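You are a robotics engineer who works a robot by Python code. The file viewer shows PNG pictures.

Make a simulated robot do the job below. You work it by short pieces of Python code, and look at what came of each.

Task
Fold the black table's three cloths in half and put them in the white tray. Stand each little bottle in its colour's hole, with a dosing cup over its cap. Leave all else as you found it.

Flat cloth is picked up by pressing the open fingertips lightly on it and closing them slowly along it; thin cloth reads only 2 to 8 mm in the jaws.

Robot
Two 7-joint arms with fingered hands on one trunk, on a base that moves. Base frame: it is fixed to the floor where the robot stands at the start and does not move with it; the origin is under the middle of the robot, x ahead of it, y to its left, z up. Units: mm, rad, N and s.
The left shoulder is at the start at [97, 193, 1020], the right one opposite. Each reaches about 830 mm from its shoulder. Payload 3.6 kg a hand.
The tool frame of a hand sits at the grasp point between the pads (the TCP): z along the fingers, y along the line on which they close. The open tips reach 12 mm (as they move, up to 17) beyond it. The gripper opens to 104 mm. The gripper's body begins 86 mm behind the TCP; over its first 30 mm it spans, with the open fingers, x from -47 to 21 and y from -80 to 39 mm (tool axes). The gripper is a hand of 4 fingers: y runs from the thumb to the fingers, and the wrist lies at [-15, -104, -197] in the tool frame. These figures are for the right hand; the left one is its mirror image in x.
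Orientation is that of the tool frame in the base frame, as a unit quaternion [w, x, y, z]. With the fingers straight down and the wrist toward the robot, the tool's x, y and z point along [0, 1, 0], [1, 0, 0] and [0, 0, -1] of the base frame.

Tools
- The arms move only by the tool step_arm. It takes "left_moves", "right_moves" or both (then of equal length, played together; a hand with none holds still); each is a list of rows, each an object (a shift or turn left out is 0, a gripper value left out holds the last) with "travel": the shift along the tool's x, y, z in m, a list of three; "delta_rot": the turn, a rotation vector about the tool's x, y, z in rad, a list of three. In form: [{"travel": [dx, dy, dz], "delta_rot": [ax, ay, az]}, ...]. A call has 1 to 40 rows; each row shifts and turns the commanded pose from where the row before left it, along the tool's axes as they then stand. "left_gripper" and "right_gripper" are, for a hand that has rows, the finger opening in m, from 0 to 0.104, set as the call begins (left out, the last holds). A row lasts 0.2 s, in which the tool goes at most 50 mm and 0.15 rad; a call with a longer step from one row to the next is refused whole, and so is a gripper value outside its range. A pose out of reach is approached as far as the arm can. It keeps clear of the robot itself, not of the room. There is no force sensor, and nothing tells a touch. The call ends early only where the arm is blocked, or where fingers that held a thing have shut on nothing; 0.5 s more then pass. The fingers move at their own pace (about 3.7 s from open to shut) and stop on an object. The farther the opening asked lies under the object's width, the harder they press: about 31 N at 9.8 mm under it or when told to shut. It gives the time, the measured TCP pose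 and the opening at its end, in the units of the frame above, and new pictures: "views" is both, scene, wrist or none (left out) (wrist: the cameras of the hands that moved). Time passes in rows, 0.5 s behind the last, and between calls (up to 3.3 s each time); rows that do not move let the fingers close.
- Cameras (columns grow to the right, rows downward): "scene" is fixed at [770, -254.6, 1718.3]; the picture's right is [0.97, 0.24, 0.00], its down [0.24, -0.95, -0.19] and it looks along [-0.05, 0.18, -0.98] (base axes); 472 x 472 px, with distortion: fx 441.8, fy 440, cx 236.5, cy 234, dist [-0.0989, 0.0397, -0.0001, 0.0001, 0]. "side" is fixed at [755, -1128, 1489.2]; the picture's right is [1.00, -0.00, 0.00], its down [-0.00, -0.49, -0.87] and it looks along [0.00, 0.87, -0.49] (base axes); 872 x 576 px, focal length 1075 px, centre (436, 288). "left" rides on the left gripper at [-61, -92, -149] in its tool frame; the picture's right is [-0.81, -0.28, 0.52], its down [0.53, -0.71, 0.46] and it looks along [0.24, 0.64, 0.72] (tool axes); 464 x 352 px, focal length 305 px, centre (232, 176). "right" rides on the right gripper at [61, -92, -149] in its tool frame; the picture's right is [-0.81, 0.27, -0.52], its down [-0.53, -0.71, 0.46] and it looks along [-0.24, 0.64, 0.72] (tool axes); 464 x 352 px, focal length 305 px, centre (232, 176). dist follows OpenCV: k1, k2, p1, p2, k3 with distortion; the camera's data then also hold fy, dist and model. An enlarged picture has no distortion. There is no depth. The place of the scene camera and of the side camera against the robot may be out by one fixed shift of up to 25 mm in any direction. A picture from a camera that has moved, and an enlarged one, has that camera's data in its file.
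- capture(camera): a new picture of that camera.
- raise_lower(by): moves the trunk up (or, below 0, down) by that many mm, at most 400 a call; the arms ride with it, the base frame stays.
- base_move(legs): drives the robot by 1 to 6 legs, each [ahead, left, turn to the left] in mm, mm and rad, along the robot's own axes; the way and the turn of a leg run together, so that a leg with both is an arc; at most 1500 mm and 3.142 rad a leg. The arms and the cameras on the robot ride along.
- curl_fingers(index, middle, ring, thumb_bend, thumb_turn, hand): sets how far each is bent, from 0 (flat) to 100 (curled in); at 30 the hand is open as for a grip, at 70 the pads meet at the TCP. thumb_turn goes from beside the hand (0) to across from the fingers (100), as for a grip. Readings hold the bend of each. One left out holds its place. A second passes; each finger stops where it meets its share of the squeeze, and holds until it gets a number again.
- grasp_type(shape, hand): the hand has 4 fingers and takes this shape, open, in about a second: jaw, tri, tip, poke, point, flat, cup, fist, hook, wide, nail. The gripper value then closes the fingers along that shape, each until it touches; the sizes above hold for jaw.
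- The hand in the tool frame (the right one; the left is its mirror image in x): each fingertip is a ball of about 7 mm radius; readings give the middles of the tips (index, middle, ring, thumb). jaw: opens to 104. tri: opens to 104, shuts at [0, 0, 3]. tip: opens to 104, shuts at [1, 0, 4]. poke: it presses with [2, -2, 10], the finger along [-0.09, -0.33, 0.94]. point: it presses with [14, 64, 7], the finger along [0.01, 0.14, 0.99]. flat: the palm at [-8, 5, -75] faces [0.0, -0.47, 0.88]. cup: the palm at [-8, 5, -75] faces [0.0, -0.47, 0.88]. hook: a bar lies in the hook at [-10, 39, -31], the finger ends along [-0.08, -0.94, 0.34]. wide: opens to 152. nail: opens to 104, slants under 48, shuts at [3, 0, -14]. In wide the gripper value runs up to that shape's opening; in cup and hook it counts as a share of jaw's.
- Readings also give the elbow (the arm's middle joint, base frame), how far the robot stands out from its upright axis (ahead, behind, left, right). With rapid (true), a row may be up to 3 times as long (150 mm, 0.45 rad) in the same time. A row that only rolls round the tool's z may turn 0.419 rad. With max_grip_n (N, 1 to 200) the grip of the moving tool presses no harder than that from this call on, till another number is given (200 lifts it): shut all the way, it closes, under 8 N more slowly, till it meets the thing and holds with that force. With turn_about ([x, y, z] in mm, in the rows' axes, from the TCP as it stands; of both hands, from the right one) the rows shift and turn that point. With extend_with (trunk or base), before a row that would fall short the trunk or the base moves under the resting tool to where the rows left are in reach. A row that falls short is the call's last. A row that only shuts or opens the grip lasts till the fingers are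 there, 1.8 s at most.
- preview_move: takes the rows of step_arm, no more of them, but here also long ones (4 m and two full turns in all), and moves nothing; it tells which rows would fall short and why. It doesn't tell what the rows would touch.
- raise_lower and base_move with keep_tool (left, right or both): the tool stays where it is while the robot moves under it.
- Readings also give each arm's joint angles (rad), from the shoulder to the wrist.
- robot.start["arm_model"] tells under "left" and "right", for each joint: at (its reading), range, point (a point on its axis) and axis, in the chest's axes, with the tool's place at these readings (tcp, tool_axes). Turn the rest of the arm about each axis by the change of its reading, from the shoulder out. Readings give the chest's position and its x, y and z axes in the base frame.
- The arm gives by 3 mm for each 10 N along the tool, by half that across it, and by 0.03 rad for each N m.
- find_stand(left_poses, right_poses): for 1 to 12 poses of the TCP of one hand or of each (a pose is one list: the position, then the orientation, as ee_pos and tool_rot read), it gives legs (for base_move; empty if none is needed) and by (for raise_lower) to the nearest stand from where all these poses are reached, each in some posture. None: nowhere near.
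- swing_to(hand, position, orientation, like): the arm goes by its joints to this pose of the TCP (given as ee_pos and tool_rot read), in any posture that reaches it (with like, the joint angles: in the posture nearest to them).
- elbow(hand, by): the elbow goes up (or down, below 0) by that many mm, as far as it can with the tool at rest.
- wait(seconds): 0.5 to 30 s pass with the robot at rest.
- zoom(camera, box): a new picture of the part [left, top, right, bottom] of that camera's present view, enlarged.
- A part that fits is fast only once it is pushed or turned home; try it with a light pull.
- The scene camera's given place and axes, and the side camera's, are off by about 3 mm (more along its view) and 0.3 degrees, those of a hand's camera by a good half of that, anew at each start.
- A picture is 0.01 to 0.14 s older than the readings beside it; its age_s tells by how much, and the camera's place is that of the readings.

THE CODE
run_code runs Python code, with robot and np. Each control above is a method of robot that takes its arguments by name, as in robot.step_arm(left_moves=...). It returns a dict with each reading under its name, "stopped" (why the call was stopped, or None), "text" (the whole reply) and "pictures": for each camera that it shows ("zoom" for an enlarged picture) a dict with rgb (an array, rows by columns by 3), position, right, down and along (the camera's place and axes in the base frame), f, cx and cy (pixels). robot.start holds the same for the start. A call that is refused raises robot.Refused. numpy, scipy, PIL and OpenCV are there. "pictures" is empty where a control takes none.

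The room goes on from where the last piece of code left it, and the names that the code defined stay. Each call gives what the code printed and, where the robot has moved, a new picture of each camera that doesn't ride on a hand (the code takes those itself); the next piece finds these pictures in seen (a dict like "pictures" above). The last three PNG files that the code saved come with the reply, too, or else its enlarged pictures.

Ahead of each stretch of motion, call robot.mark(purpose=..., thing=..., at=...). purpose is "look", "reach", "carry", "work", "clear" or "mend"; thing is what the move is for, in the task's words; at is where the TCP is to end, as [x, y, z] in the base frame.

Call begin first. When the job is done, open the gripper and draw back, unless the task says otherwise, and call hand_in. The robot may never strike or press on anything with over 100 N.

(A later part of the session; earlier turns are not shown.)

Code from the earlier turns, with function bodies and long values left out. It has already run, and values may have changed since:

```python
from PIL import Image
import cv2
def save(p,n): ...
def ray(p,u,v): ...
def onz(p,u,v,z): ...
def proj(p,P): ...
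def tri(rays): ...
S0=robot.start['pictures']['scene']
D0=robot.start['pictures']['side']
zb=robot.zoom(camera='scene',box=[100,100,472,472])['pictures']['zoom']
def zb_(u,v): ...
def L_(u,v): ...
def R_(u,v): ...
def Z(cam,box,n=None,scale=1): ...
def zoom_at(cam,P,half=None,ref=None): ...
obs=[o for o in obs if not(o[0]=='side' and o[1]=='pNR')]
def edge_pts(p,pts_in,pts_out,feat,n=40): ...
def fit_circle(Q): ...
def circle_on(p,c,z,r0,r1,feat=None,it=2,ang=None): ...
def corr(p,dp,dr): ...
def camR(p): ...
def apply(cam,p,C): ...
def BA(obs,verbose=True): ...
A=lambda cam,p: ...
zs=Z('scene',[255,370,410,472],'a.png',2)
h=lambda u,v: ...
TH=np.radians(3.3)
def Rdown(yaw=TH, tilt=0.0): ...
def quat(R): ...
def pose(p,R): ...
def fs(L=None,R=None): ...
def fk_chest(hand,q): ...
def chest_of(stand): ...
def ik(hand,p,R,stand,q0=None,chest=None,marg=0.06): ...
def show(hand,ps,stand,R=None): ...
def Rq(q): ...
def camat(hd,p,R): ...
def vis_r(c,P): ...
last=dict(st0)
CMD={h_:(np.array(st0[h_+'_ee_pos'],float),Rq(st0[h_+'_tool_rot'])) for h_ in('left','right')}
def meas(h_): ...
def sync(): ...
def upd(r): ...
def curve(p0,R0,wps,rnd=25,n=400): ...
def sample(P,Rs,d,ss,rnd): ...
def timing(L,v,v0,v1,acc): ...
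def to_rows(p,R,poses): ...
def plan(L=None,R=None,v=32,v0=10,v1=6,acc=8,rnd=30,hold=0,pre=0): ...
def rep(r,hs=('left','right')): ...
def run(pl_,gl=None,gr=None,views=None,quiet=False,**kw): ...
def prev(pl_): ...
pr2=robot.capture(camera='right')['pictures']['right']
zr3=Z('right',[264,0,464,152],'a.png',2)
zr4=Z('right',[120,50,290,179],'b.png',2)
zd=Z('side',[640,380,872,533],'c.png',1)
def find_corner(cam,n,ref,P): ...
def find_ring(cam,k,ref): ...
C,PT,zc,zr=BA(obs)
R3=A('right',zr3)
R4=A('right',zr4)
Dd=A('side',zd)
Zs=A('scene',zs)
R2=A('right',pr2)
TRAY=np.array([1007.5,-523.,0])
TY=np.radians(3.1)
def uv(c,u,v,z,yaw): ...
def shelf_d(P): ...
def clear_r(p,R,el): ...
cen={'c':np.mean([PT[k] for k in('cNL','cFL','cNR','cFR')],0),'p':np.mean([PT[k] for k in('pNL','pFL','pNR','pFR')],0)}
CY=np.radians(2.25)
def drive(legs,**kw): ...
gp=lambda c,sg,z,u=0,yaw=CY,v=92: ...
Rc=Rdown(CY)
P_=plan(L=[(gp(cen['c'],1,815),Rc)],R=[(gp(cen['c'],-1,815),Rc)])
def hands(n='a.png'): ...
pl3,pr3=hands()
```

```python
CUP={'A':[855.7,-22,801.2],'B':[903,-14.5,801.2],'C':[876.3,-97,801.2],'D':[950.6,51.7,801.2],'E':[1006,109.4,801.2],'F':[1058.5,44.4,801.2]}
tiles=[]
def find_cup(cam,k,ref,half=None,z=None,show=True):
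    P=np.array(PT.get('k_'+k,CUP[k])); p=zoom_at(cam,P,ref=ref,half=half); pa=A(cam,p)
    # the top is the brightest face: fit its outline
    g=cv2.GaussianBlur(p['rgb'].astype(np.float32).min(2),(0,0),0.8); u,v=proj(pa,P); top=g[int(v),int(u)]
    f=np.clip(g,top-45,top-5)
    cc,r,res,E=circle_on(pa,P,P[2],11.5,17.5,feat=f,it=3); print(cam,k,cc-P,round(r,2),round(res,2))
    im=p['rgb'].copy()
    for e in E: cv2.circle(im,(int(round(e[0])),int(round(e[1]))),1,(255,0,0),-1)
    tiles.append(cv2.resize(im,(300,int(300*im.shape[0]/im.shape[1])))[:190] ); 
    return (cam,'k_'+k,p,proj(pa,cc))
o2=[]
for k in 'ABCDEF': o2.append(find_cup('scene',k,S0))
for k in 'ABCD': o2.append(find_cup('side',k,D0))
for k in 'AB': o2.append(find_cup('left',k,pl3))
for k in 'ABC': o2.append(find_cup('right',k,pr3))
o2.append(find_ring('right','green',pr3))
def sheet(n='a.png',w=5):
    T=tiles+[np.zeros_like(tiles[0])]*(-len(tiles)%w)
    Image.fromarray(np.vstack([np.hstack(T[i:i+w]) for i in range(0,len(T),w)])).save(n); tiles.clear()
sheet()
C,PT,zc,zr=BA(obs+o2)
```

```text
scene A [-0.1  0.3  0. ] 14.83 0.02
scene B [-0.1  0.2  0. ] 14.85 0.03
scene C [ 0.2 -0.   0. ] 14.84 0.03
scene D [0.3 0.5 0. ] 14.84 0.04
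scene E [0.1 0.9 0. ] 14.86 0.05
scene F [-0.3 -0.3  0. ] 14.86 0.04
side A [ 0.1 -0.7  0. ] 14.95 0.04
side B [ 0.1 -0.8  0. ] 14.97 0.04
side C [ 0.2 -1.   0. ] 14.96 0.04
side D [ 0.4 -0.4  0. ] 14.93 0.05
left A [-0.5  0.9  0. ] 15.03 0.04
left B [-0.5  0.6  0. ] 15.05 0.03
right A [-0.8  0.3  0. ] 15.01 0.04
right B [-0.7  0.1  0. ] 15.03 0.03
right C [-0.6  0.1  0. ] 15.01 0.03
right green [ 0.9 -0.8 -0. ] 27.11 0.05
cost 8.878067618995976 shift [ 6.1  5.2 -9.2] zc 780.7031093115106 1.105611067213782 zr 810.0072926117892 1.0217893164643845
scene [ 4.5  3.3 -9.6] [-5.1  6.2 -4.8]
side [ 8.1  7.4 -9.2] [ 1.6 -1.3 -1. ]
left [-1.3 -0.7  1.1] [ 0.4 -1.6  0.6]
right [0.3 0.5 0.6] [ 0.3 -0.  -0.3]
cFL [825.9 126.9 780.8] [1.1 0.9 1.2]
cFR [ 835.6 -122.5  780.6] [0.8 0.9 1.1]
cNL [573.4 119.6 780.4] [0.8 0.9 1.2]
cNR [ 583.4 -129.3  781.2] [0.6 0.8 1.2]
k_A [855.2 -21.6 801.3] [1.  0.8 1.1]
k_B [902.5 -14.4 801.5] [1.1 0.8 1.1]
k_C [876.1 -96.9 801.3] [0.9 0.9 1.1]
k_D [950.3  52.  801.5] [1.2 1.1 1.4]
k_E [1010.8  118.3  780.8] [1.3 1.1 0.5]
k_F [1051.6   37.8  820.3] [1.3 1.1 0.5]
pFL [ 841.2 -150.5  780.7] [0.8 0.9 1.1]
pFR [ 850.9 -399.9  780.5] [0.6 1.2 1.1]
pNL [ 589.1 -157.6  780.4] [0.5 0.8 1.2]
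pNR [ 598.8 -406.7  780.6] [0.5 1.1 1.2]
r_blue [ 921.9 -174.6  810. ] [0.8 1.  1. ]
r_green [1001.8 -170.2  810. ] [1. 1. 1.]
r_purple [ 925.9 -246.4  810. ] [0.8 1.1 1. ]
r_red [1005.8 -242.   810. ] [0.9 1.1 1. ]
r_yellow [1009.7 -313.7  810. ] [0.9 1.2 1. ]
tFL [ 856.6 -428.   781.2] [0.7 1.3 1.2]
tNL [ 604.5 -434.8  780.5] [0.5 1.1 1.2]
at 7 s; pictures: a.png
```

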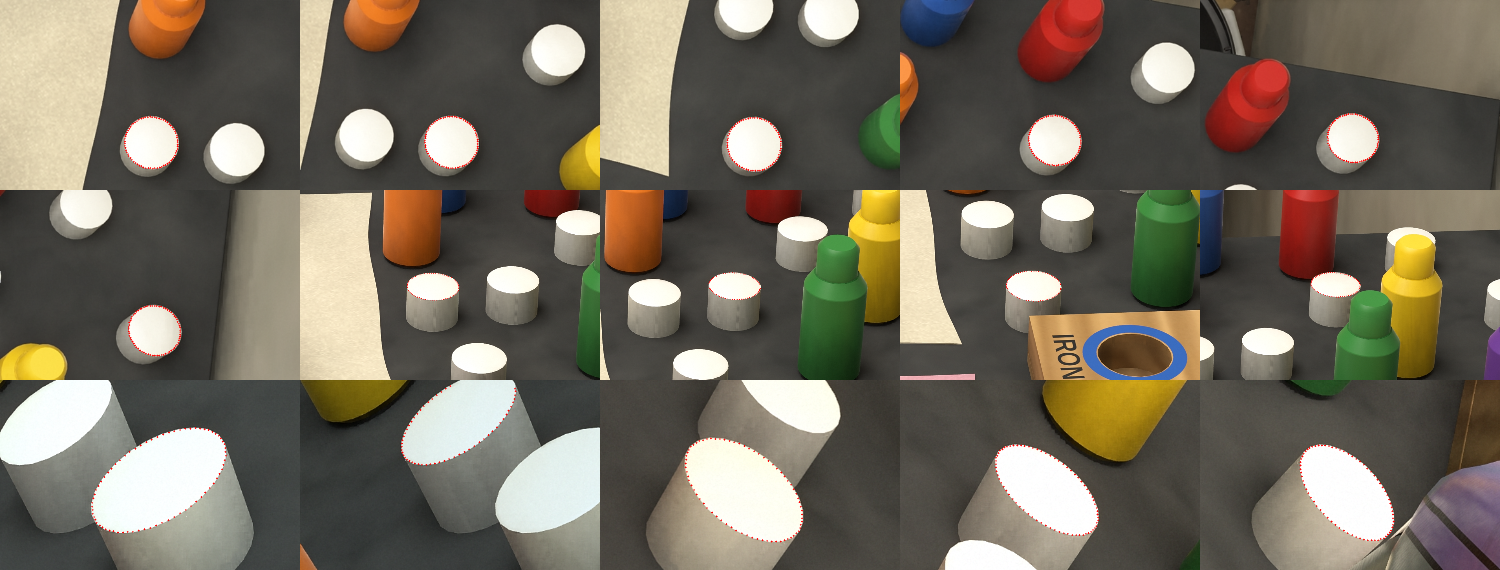

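```python
obs+= [o for o in o2 if o[1] not in('k_E','k_F')]
Sb=A('scene',zb)
def topview(p,x0,x1,y0,y1,z,res=1.0):
    xs=np.arange(x0,x1,res); ys=np.arange(y1,y0,-res); X,Y=np.meshgrid(xs,ys)
    U=proj(p,np.stack([X,Y,0*X+z],-1)).astype(np.float32)
    return cv2.remap(p['rgb'],U[...,0],U[...,1],cv2.INTER_LINEAR),xs,ys
def span(p,c,v,yaw,z=780.7):
    us=np.arange(-145,145,0.25); U=proj(p,np.array([uv(c,u,v,z,yaw) for u in us])).astype(np.float32)
    s=cv2.remap(p['rgb'].max(2),U[None,:,0],U[None,:,1],cv2.INTER_LINEAR)[0]>120
    i=j=len(us)//2
    while i>0 and s[i-1]: i-=1
    while j<len(us)-1 and s[j+1]: j+=1
    return us[i],us[j],(us[i]+us[j])/2
for n in 'cpt':
    print(n,[(v,)+tuple(np.round(span(Sb,cen[n],v,CY),1).tolist()) for v in (115,92,46,0,-46,-92,-115)])
```

```text
c [(115, -126.8, 125.8, -0.5), (92, -125.8, 122.5, -1.6), (46, -130.8, 119.5, -5.6), (0, -135.0, 120.5, -7.2), (-46, -131.2, 118.5, -6.4), (-92, -128.0, 120.8, -3.6), (-115, -127.5, 124.8, -1.4)]
p [(115, -126.8, 125.8, -0.5), (92, -126.0, 123.0, -1.5), (46, -130.5, 119.5, -5.5), (0, -134.8, 120.8, -7.0), (-46, -130.8, 118.8, -6.0), (-92, -127.5, 120.5, -3.5), (-115, -127.5, 124.8, -1.4)]
t [(115, -126.0, 125.0, -0.5), (92, -125.5, 121.8, -1.9), (46, -130.2, 118.8, -5.8), (0, -134.0, 119.8, -7.1), (-46, 0.0, 0.0, 0.0), (-92, 0.0, 0.0, 0.0), (-115, 0.0, 0.0, 0.0)]
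at 7 s; pictures: none, as the robot has not moved
```

```python
robot.mark(purpose='reach',thing='cream cloth',at=[float(x) for x in gp(cen['c'],1,789,-2.5)])
r=run(plan(L=[(gp(cen['c'],1,789,-2.5),Rc)],R=[(gp(cen['c'],-1,789,-4),Rc)],v=10,v0=8,v1=2,acc=3))
def tips():
    for k in('left','right'):
        p,R=meas(k); print(k,last[k+'_bend'],(np.array(last[k+'_fingertips'])@R.T+p).round(1).tolist())
tips()
zq=Z('side',[300,290,470,402],'b.png')
```

```text
t 7.6 stopped None
  left [699.3  90.9 791.6] err [0.5 0.2 2.6] rot [-1. -1.  0.] open 49.9 el [560.0, 385.0, 935.0]
  right [705.  -93.1 791.6] err [0.5 0.1 2.6] rot [ 0. -3.  0.] open 50.2 el [565.0, -397.0, 1021.0]
left [51.0, 51.0, 50.0, 52.0, 100.0] [[731.7, 86.3, 787.6], [730.8, 102.6, 788.4], [730.9, 119.1, 791.0], [666.4, 89.7, 788.0]]
right [51.0, 51.0, 50.0, 50.0, 100.0] [[736.7, -86.5, 787.5], [737.4, -103.3, 788.3], [738.5, -118.6, 791.4], [672.3, -94.5, 788.2]]
at 8 s; pictures: scene, side, b.png
```

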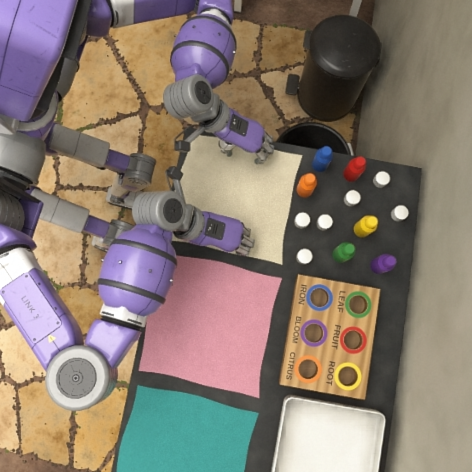

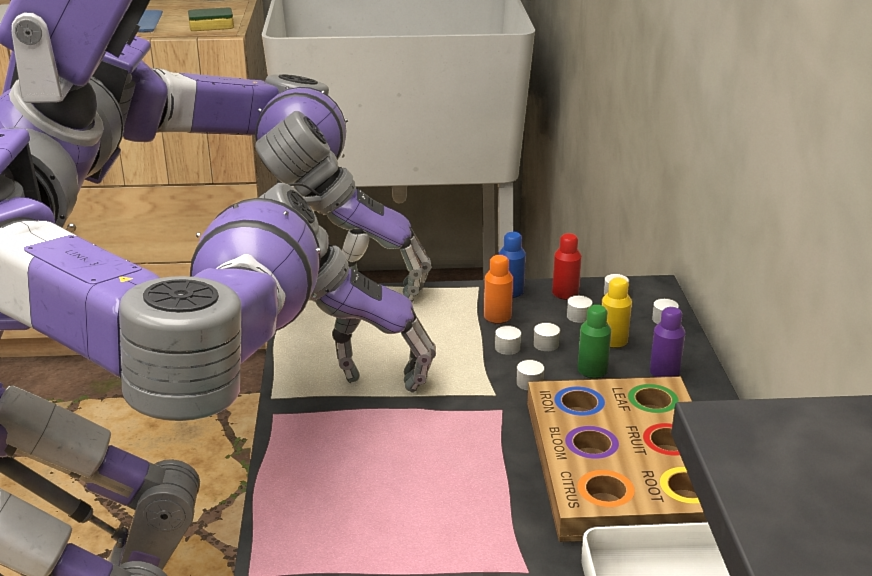

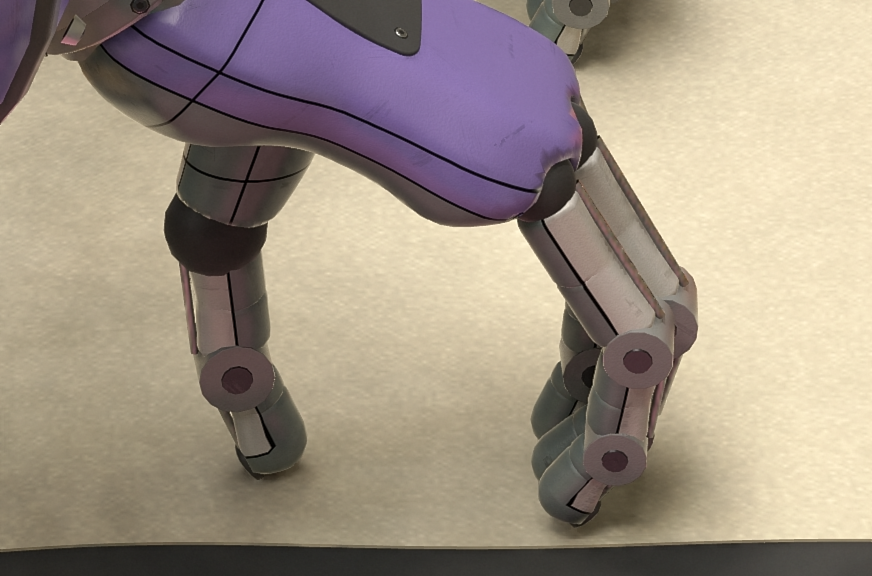

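```python
robot.mark(purpose='work',thing='cream cloth',at=[float(x) for x in CMD['left'][0]])
def still(n,hs=('left','right')): return {k:[CMD[k]]*n for k in hs}
r=run(still(10),gl=0,gr=0); tips()
zq=Z('side',[260,260,520,432],'b.png'); hands();
```

```text
t 10.8 stopped stopped in row 1 (right hand): the held thing left the tool; the commanded pose is now the measured one
  left [699.3  90.8 789.3] err [0.5 0.1 0.3] rot [-1.  1.  0.] open 4.2 el [560.0, 384.0, 934.0]
  right [705.3 -93.  792.5] err [0.8 0.2 3.5] rot [-1. -4.  0.] open 0.0 el [565.0, -397.0, 1021.0]
clock: 10.8
left_ee_pos: [699.3, 90.8, 789.3]
left_tool_rot: [0.0, 0.693, 0.721, -0.001]
left_opening: 4.2
left_shape: jaw
left_bend: [74.0, 67.0, 70.0, 75.0, 100.0]
left_fingertips: [[-5.3, -5.5, 0.0], [11.8, 13.6, 0.9], [27.2, 7.2, 1.4], [4.1, 6.1, -3.3]]
left_joint angles: [1.82, 0.752, -1.288, 2.36, 0.717, -1.742, 1.459]
left_elbow: [560.0, 384.0, 934.0]
right_ee_pos: [705.3, -93.0, 792.5]
right_tool_rot: [0.002, 0.693, 0.721, 0.001]
right_opening: 0.0
right_shape: jaw
right_bend: [70.0, 71.0, 72.0, 70.0, 100.0]
right_fingertips: [[5.9, 5.4, 3.8], [-11.9, 0.6, 4.5], [-27.9, -0.1, -0.1], [0.2, -5.8, 2.9]]
right_joint angles: [2.232, 0.799, -1.716, 2.346, -2.307, 1.454, -1.559]
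right_elbow: [565.0, -397.0, 1021.0]
left joints allow a turn about the tool's z of: [4.363, -1.396]
right joints allow a turn about the tool's z of: [5.061, -0.873]
trunk travel left (down, up): [-248.0, 288.0]
robot x, y, heading: [229.7, -2.4, -0.003]
stands out: [520.0, 290.0, 450.0, 460.0]
chest position: [311.5, -0.3, 1032.8]
chest axes: [[0.8003, -0.0018, -0.5996], [0.0022, 1.0, 0.0], [0.5996, -0.0013, 0.8003]]
stopped in row 1 (right hand): the held thing left the tool; the commanded pose is now the measured one
left [74.0, 67.0, 70.0, 75.0, 100.0] [[694.0, 85.3, 789.3], [712.4, 103.1, 788.4], [705.4, 118.3, 787.9], [705.2, 95.1, 792.6]]
right [70.0, 71.0, 72.0, 70.0, 100.0] [[710.5, -86.9, 788.7], [706.4, -104.9, 788.0], [706.3, -120.9, 792.6], [699.5, -93.0, 789.6]]
at 11 s; pictures: scene, side, b.png, a.png
```

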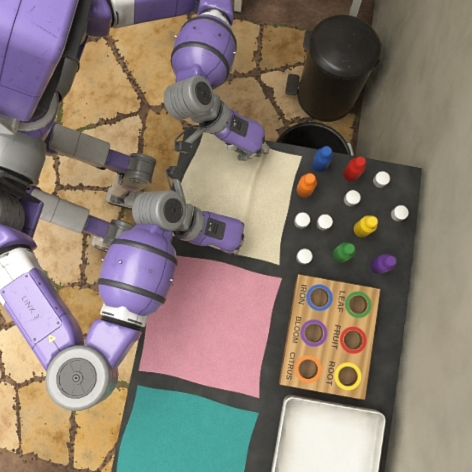

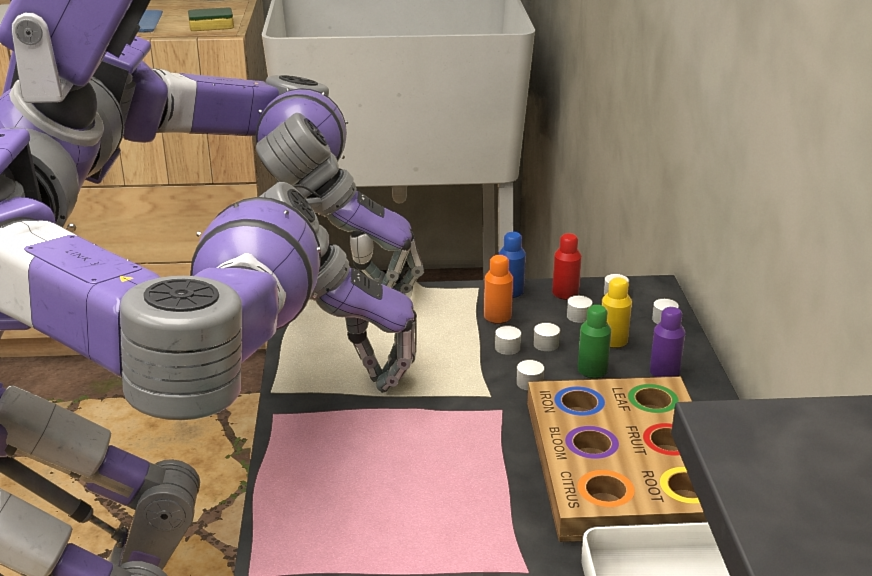

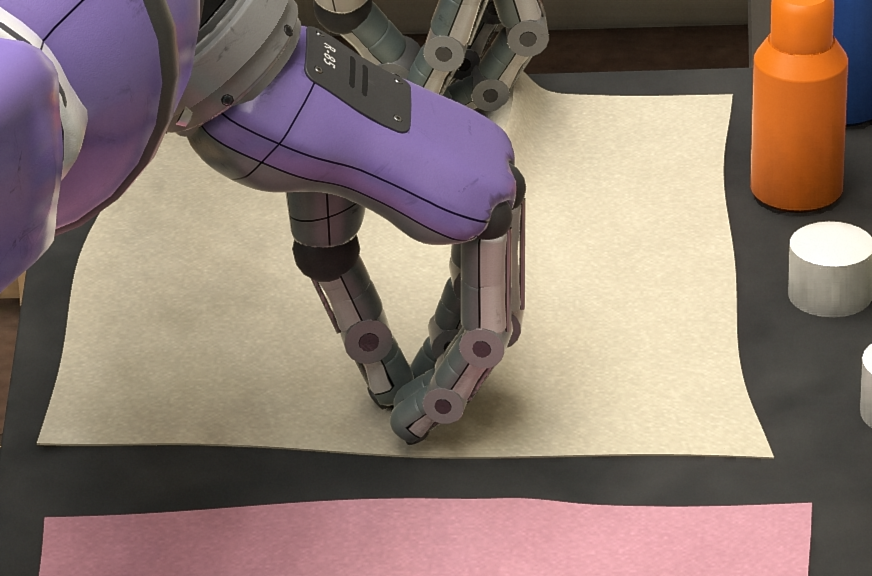

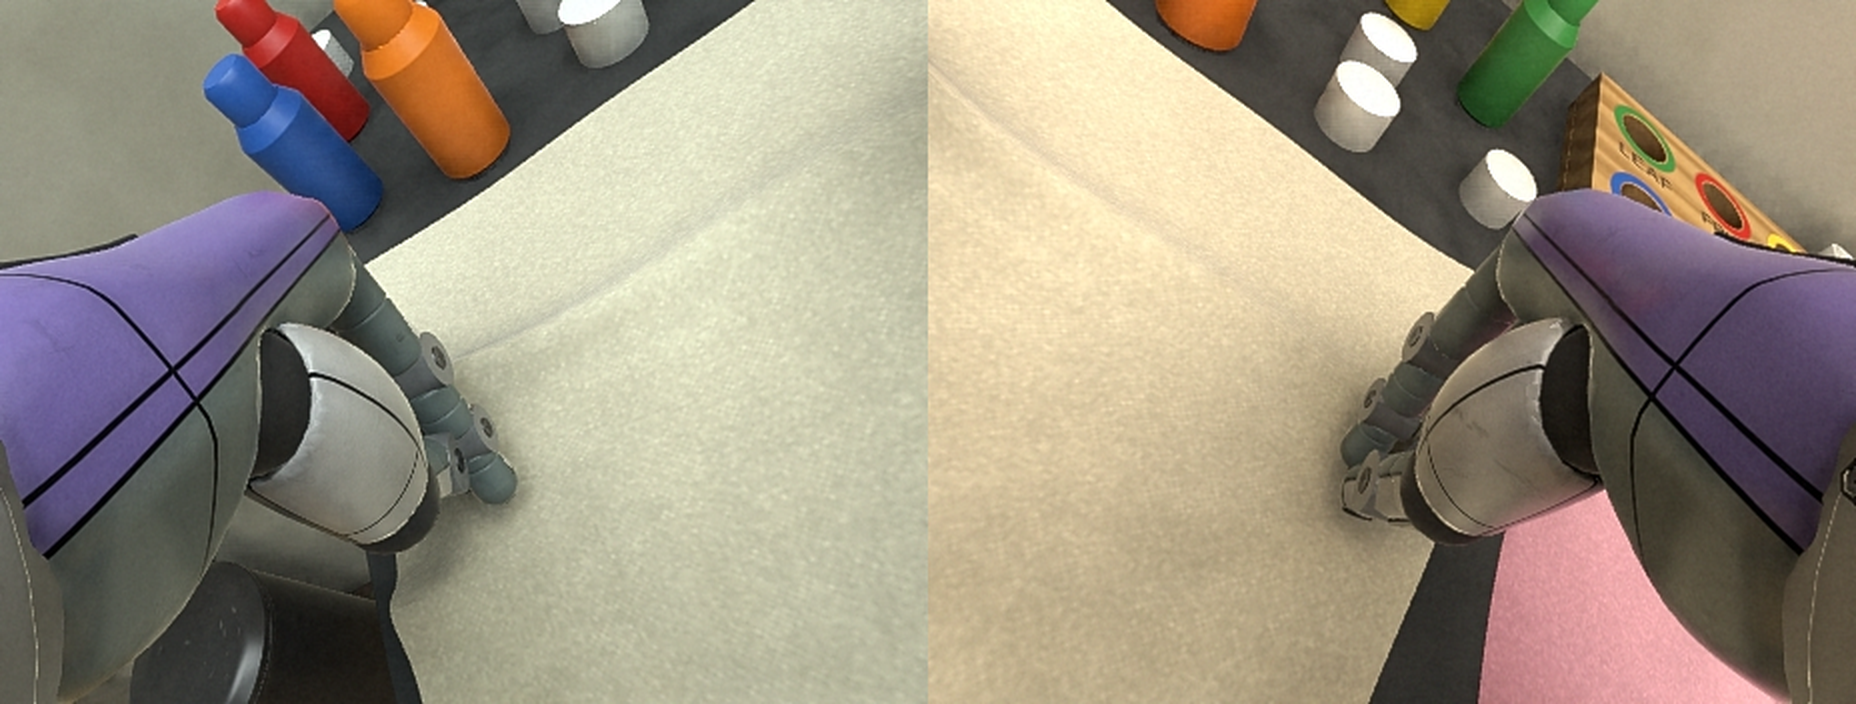

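```python
sync()
z_=Z('scene',[160,115,320,275],'a.png',2)
Z('side',[370,255,470,321],'b.png')
Z('left',[170,150,330,271],'c.png',2);
```

```text
at 11 s; pictures: a.png, b.png, c.png
```

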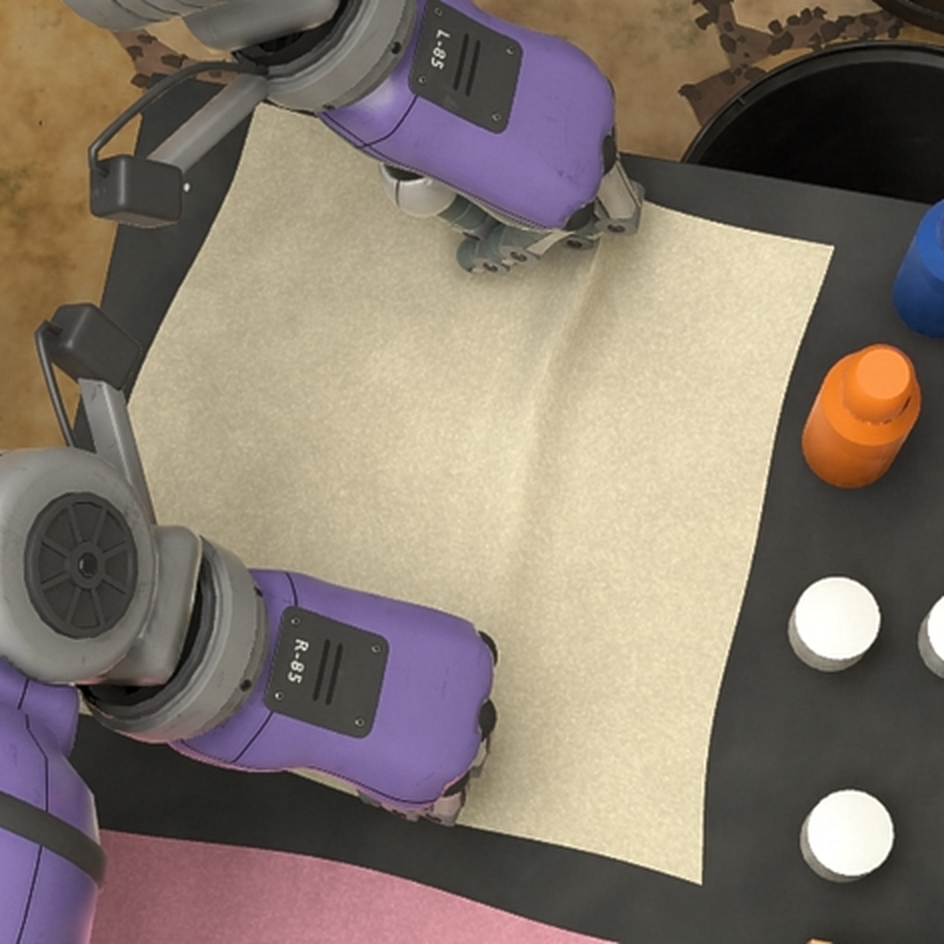

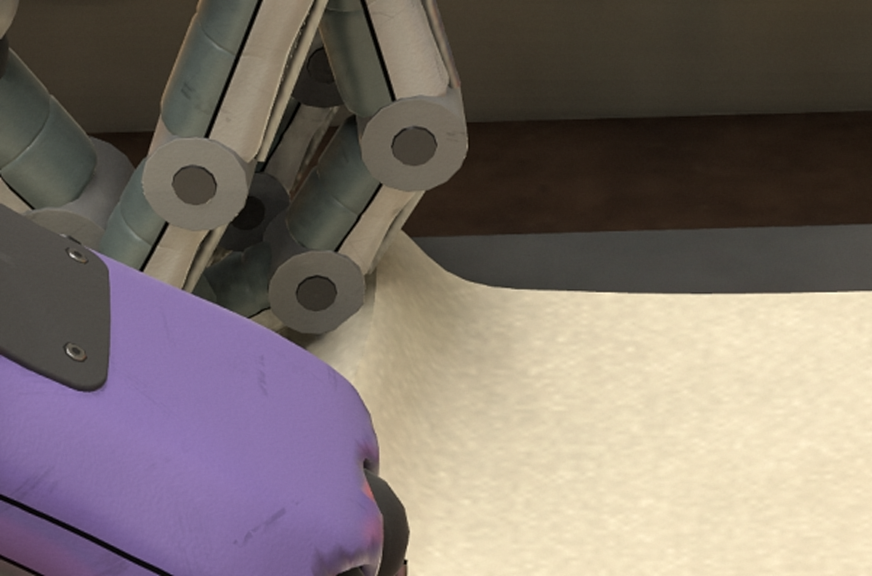

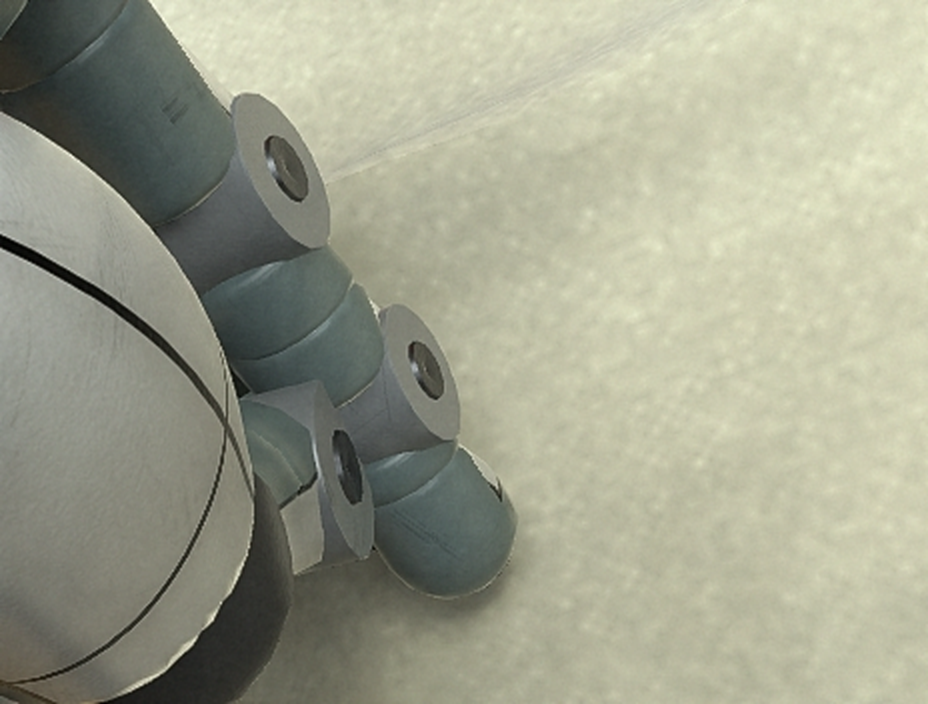

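```python
pl4=robot.capture(camera='left')['pictures']['left']; pr4=robot.capture(camera='right')['pictures']['right']
def cup_bottom(cam,k,ref):
    P=PT['k_'+k]; p=zoom_at(cam,P-[0,0,10],ref=ref); pa=A(cam,p)
    d=pa['position'][:2]-P[:2]; a0=np.arctan2(d[1],d[0]); th=a0+np.linspace(-0.9,0.9,15)
    U=np.stack([P[0]+15*np.cos(th),P[1]+15*np.sin(th),0*th],1)
    E=edge_pts(pa,proj(pa,U+[0,0,785]),proj(pa,U+[0,0,773]),cv2.GaussianBlur(p['rgb'].astype(np.float32),(0,0),0.8))
    zs_=[]
    for e,u in zip(E,U):
        o,dd=ray(pa,*e); t=((u-o)[:2]@dd[:2])/(dd[:2]@dd[:2]); zs_.append(o[2]+t*dd[2])
    print(cam,k,np.median(zs_),np.std(zs_))
cup_bottom('right','A',pr4); cup_bottom('right','C',pr4); cup_bottom('left','A',pl4); cup_bottom('side','A',D0); cup_bottom('side','B',D0)
Sz=A('scene',z_)
for n,px in [('NL',(252,103)),('FL',(834,246)),('FR',(703,884))]: print(n,onz(Sz,*h(*px),780.7))
for px,z in [((600,255),795),((560,335),792),((535,420),788),((520,540),784)]: print('ridge',onz(Sz,*h(*px),z))
Z('side',[262,380,312,413],'a.png'); Z('right',[200,290,290,352],'b.png',2); Z('left',[160,270,260,346],'c.png',2);
```

```text
right A 779.4942477373136 0.08015559699660364
right C 779.4044090882938 0.029332426359306708
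left A 779.8264792550119 0.08159399901711335
side A 779.7123764219746 0.07155820276375187
side B 779.8021112247959 0.09590206382655227
NL [596.3 129.  780.7]
FL [825.7 124.7 780.7]
FR [ 830.7 -124.4  780.7]
ridge [740.8  95.  795. ]
ridge [733.3  62.  792. ]
ridge [731.6  29.  788. ]
ridge [736.7 -16.  784. ]
at 11 s; pictures: a.png, b.png, c.png
```

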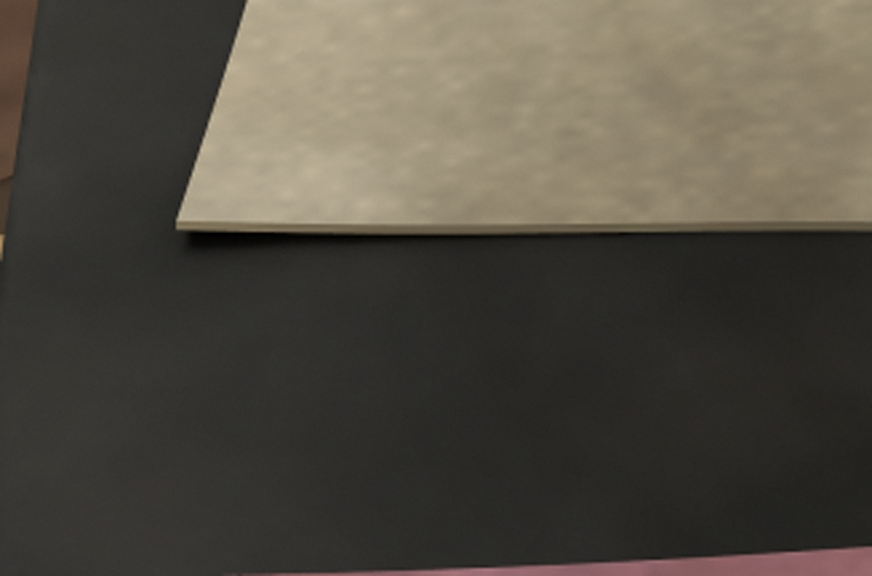

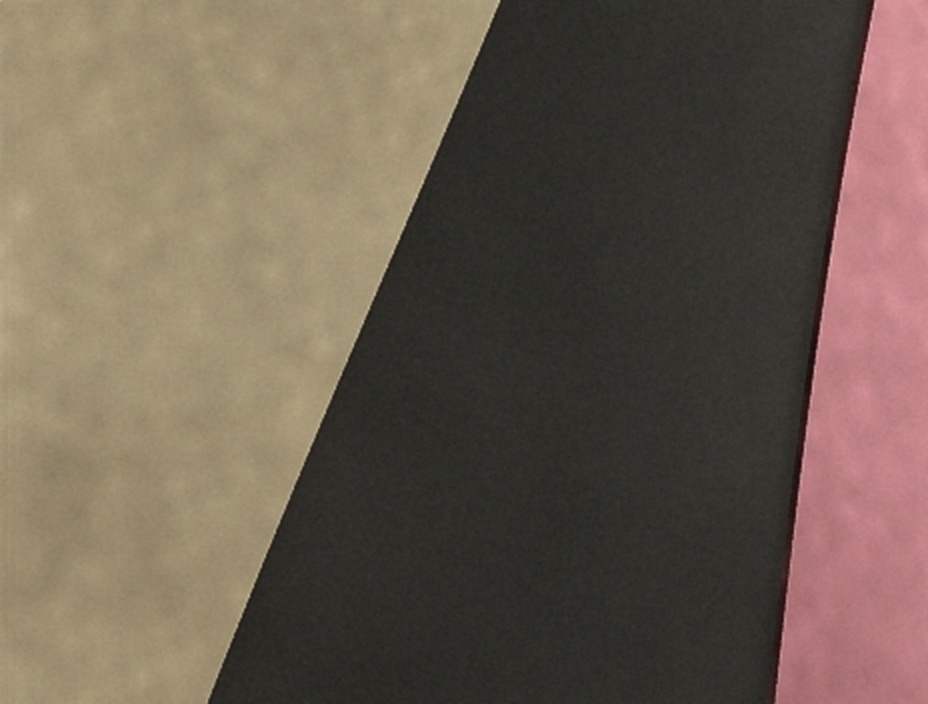

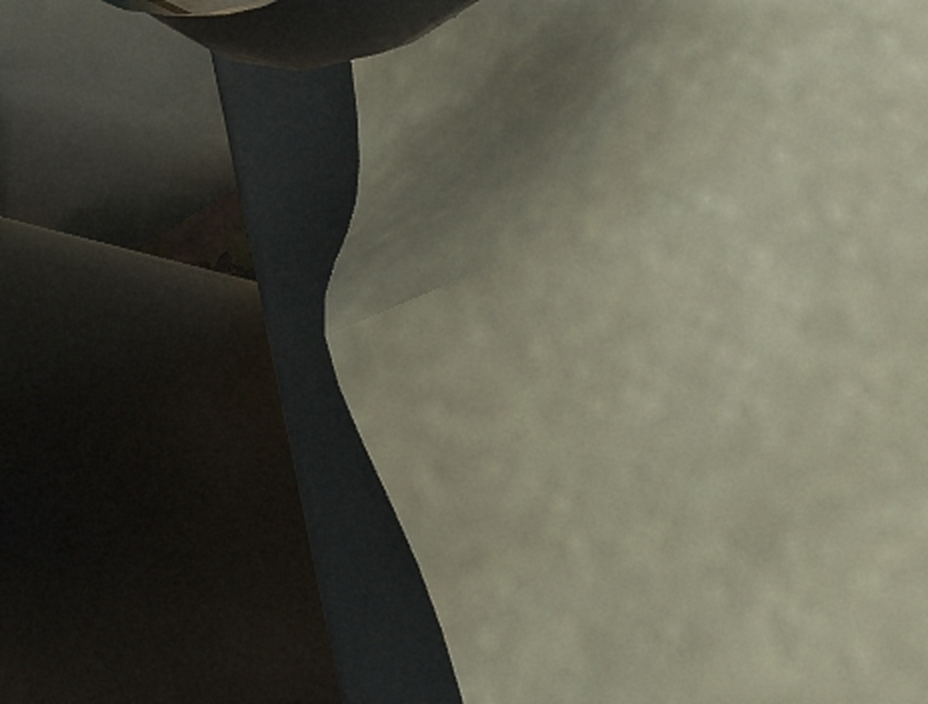

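```python
robot.mark(purpose='mend',thing='cream cloth',at=[float(x) for x in gp(cen['c'],1,822,6)])
P_=plan(L=[(gp(cen['c'],1,822,6),Rc)],R=[(gp(cen['c'],-1,822,-6),Rc)],v=16,v0=14,v1=6,hold=0)
r=run(P_,gl=90,gr=90); tips()
zs1=Z('side',[280,245,490,384],'b.png'); pl5,pr5=hands(); z_=Z('scene',[160,115,320,275],'c.png',2)
```

```text
t 11.9 stopped None
  left [707.6  91.1 822. ] err [0.3 0.  0. ] rot [-1.  1.  0.] open 90.2 el [568.0, 381.0, 949.0]
  right [701.9 -93.6 820.8] err [-0.6 -0.4 -1.2] rot [-1. -4.  0.] open 82.9 el [563.0, -399.0, 1036.0]
left [36.0, 36.0, 37.0, 36.0, 98.0] [[758.3, 87.3, 817.4], [758.0, 103.7, 818.4], [757.3, 121.9, 822.0], [655.5, 89.5, 819.4]]
right [38.0, 39.0, 39.0, 40.0, 99.0] [[749.1, -85.8, 817.2], [749.6, -104.4, 817.3], [749.8, -119.1, 819.4], [654.1, -96.1, 817.3]]
at 12 s; pictures: scene, side, b.png, a.png, c.png
```

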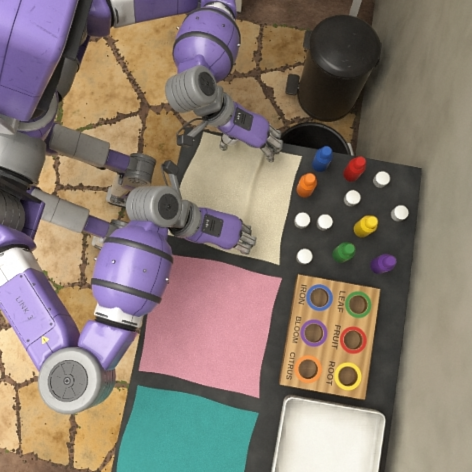

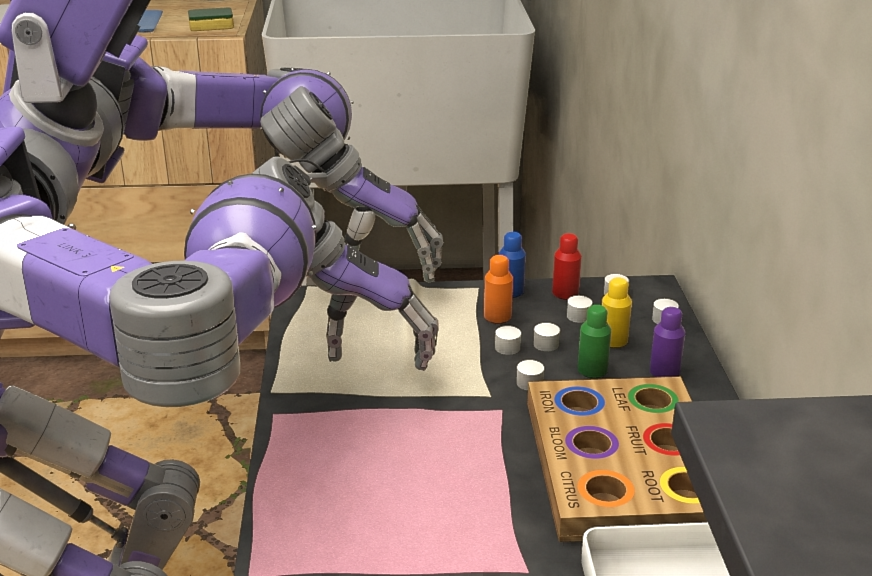

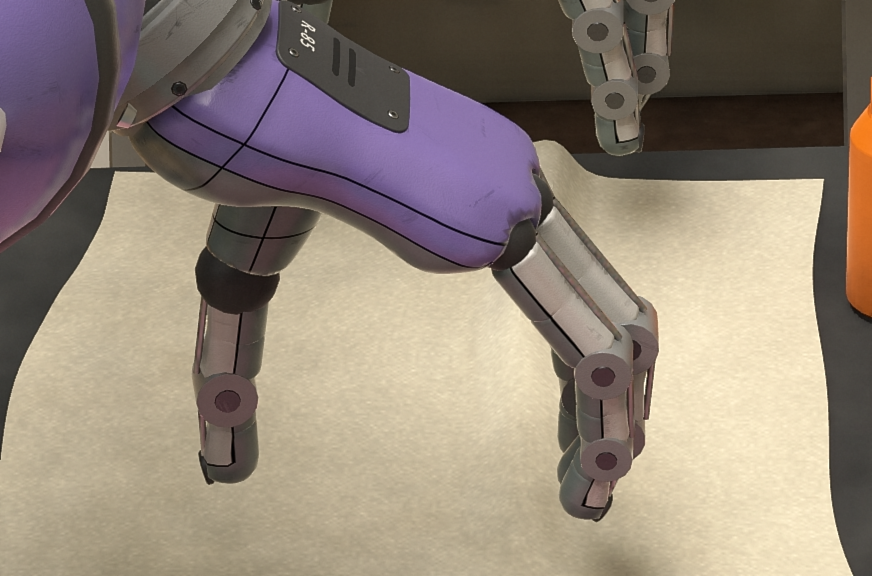

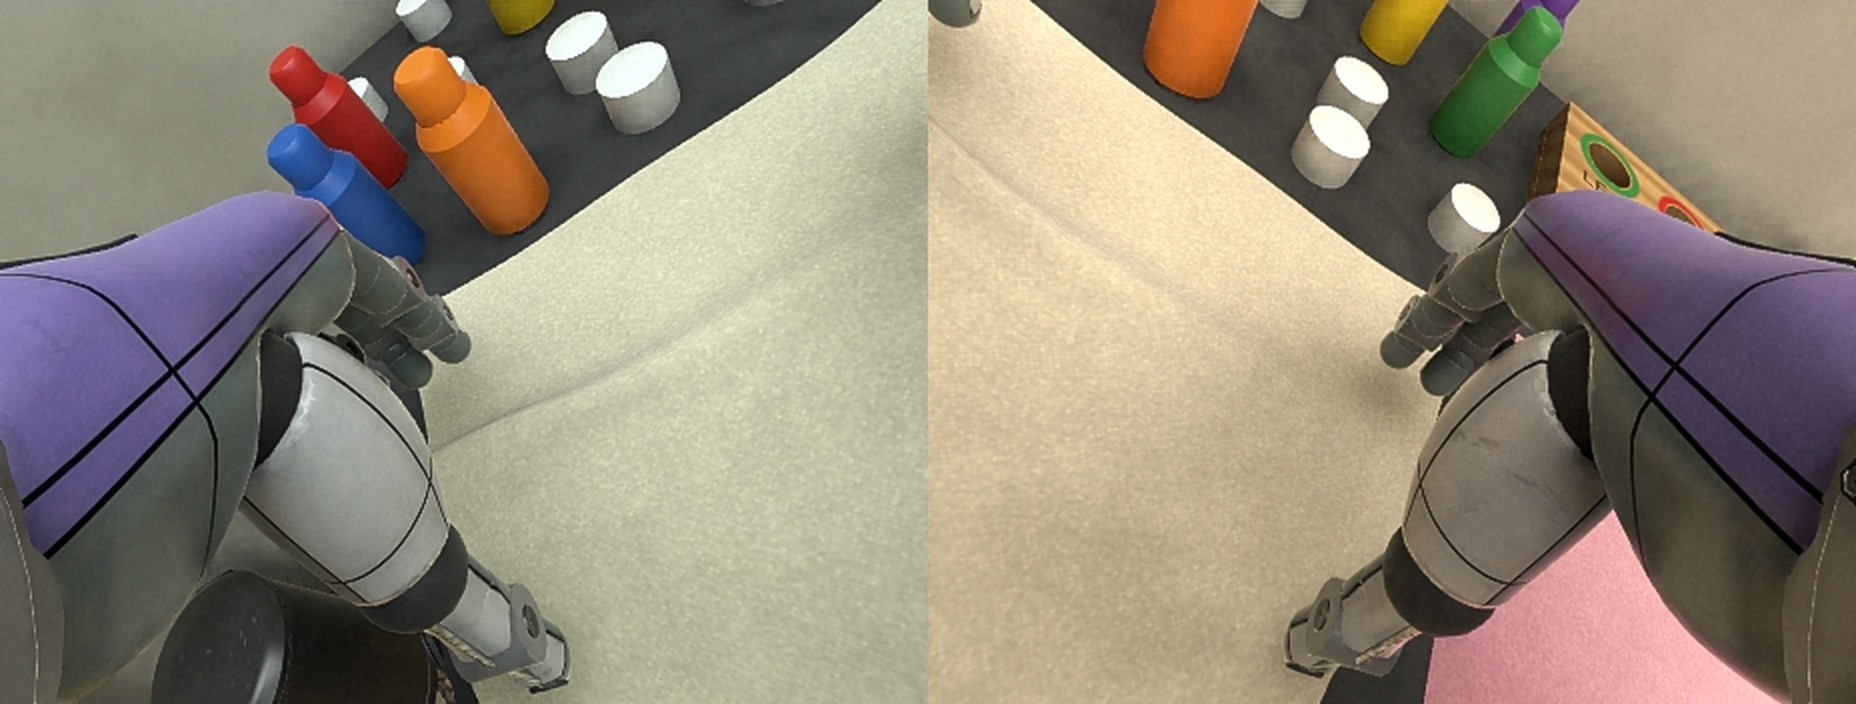

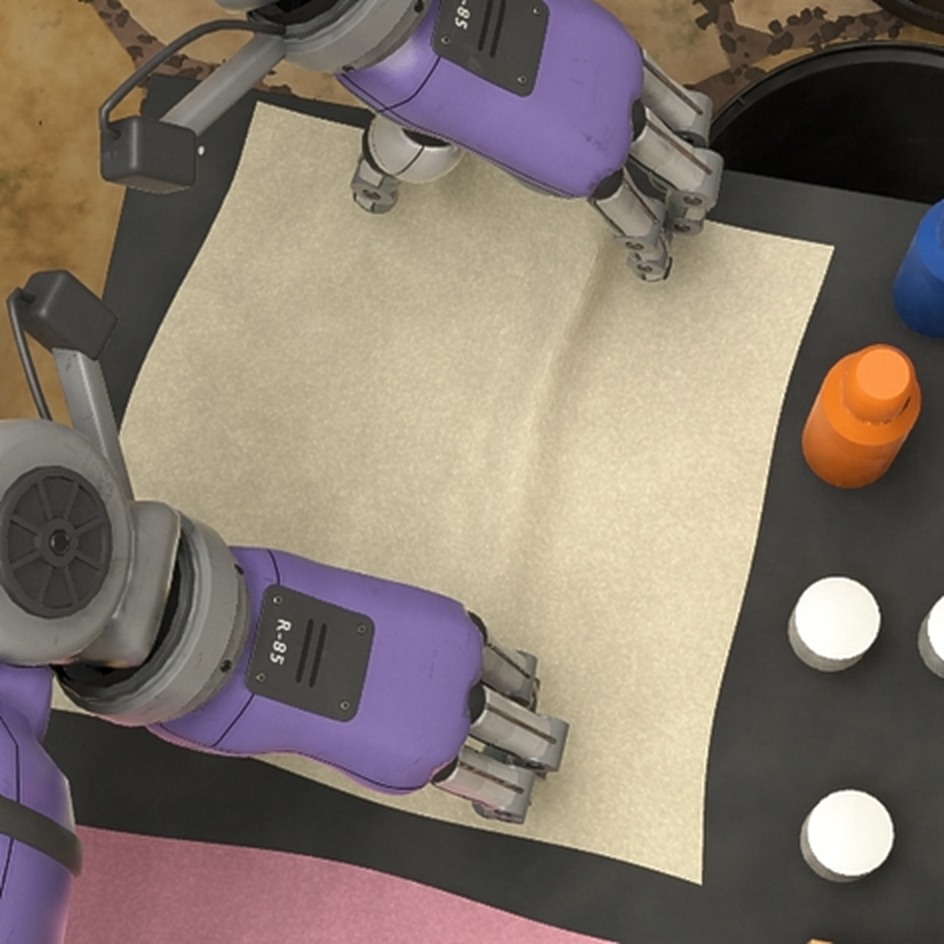

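```python
Rc2=Rdown(CY,0.014)
robot.mark(purpose='reach',thing='cream cloth',at=[float(x) for x in gp(cen['c'],1,790.7,8)])
r=run(plan(L=[(gp(cen['c'],1,790.7,8),Rc2)],R=[(gp(cen['c'],-1,790.7,-8.5),Rc2)],v=11,v0=9,v1=1.5,acc=3)); tips()
print(last['left_fingertips'],last['right_fingertips'])
Z('side',[315,340,455,432],'b.png');
```

```text
t 13.2 stopped None
  left [709.5  91.1 791.5] err [ 0.2 -0.1  0.8] rot [-0.  3.  0.] open 91.5 el [560.0, 383.0, 932.0]
  right [700.1 -93.1 791.5] err [0.1 0.2 0.8] rot [ 3. -0. -2.] open 92.5 el [564.0, -399.0, 1017.0]
left [35.0, 35.0, 36.0, 35.0, 98.0] [[761.9, 87.3, 787.8], [761.2, 103.9, 787.7], [761.5, 120.8, 792.0], [656.5, 88.7, 788.4]]
right [36.0, 35.0, 38.0, 34.0, 98.0] [[750.6, -85.3, 788.5], [752.7, -101.6, 789.0], [751.4, -119.4, 792.8], [647.9, -96.2, 787.1]]
[[-5.9, 52.2, 4.3], [10.7, 52.1, 4.4], [27.6, 53.1, 0.1], [-0.3, -53.1, 2.5]] [[5.9, 50.7, 3.7], [-10.4, 52.2, 3.2], [-28.2, 50.3, -0.7], [-1.2, -52.3, 3.7]]
at 13 s; pictures: scene, side, b.png
```

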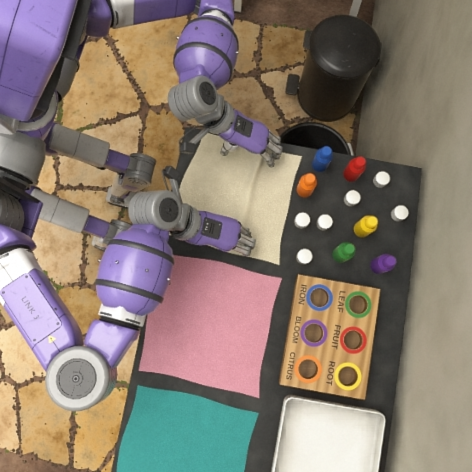

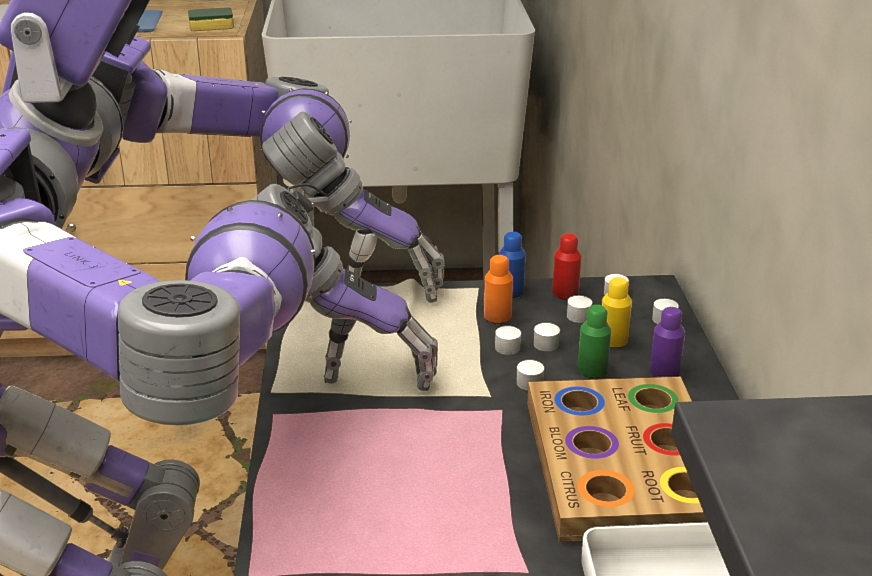

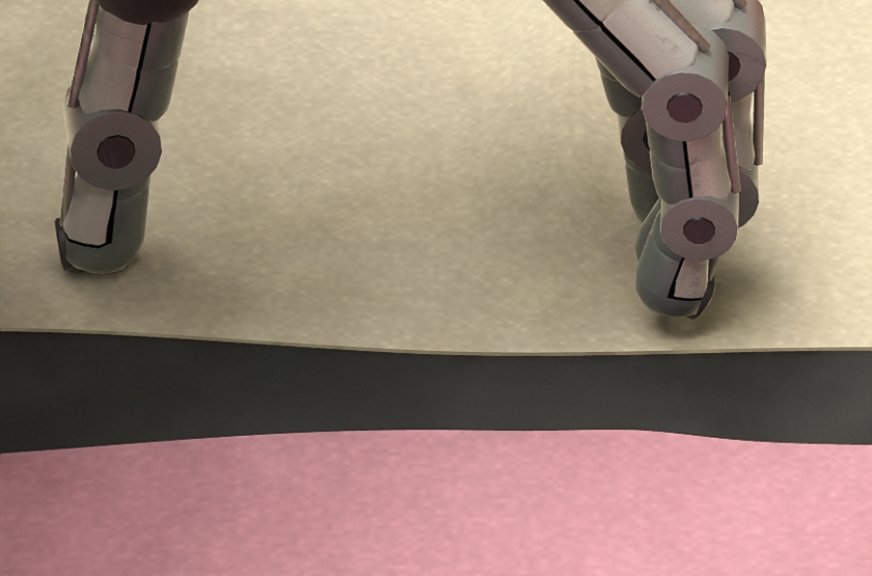

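```python
robot.mark(purpose='work',thing='cream cloth',at=[float(x) for x in CMD['left'][0]])
for g in (82,74,66):
    r=run(still(1),gl=g,gr=g); tips()
Z('side',[262,262,502,421],'b.png'); hands();
```

```text
t 14.4 stopped None
  left [709.4  91.2 791.6] err [0.1 0.  0.9] rot [ 1. -2. -2.] open 44.2 el [560.0, 383.0, 932.0]
  right [701.5 -93.  791. ] err [1.5 0.3 0.3] rot [ 1. -7. -1.] open 31.0 el [563.0, -399.0, 1017.0]
left [54.0, 50.0, 51.0, 57.0, 100.0] [[737.7, 87.5, 787.5], [741.7, 103.2, 787.5], [740.6, 120.0, 792.1], [687.4, 88.7, 789.5]]
right [61.0, 58.0, 60.0, 61.0, 100.0] [[720.4, -86.0, 787.9], [725.1, -103.1, 788.8], [723.7, -120.4, 791.0], [686.1, -92.8, 789.2]]
t 15.7 stopped None
  left [708.   91.1 791.8] err [-1.3 -0.1  1.1] rot [ 1.  1. -5.] open 76.2 el [560.0, 383.0, 932.0]
  right [699.8 -92.9 791.1] err [-0.2  0.4  0.4] rot [ 4. -4.  0.] open 77.4 el [563.0, -399.0, 1017.0]
left [43.0, 43.0, 44.0, 40.0, 99.0] [[749.6, 86.4, 787.2], [749.9, 103.1, 789.1], [748.3, 120.6, 791.4], [662.4, 90.4, 788.3]]
right [43.0, 40.0, 44.0, 38.0, 99.0] [[741.6, -85.4, 788.4], [745.6, -102.2, 788.0], [742.1, -119.2, 791.6], [647.8, -94.9, 788.7]]
t 16.4 stopped None
  left [709.3  91.2 791.1] err [-0.   0.   0.4] rot [ 1. -2. -2.] open 33.0 el [560.0, 383.0, 932.0]
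  right [701.3 -93.1 790.7] err [1.3 0.2 0. ] rot [ 3. -6.  0.] open 36.5 el [563.0, -399.0, 1017.0]
left [58.0, 58.0, 60.0, 59.0, 100.0] [[733.2, 87.0, 788.8], [732.3, 103.0, 789.1], [728.5, 119.9, 791.3], [690.9, 90.6, 789.3]]
right [61.0, 55.0, 58.0, 59.0, 100.0] [[721.9, -85.7, 789.3], [730.6, -102.9, 788.0], [725.6, -120.7, 790.9], [686.6, -92.5, 790.8]]
at 17 s; pictures: scene, side, b.png, a.png
```

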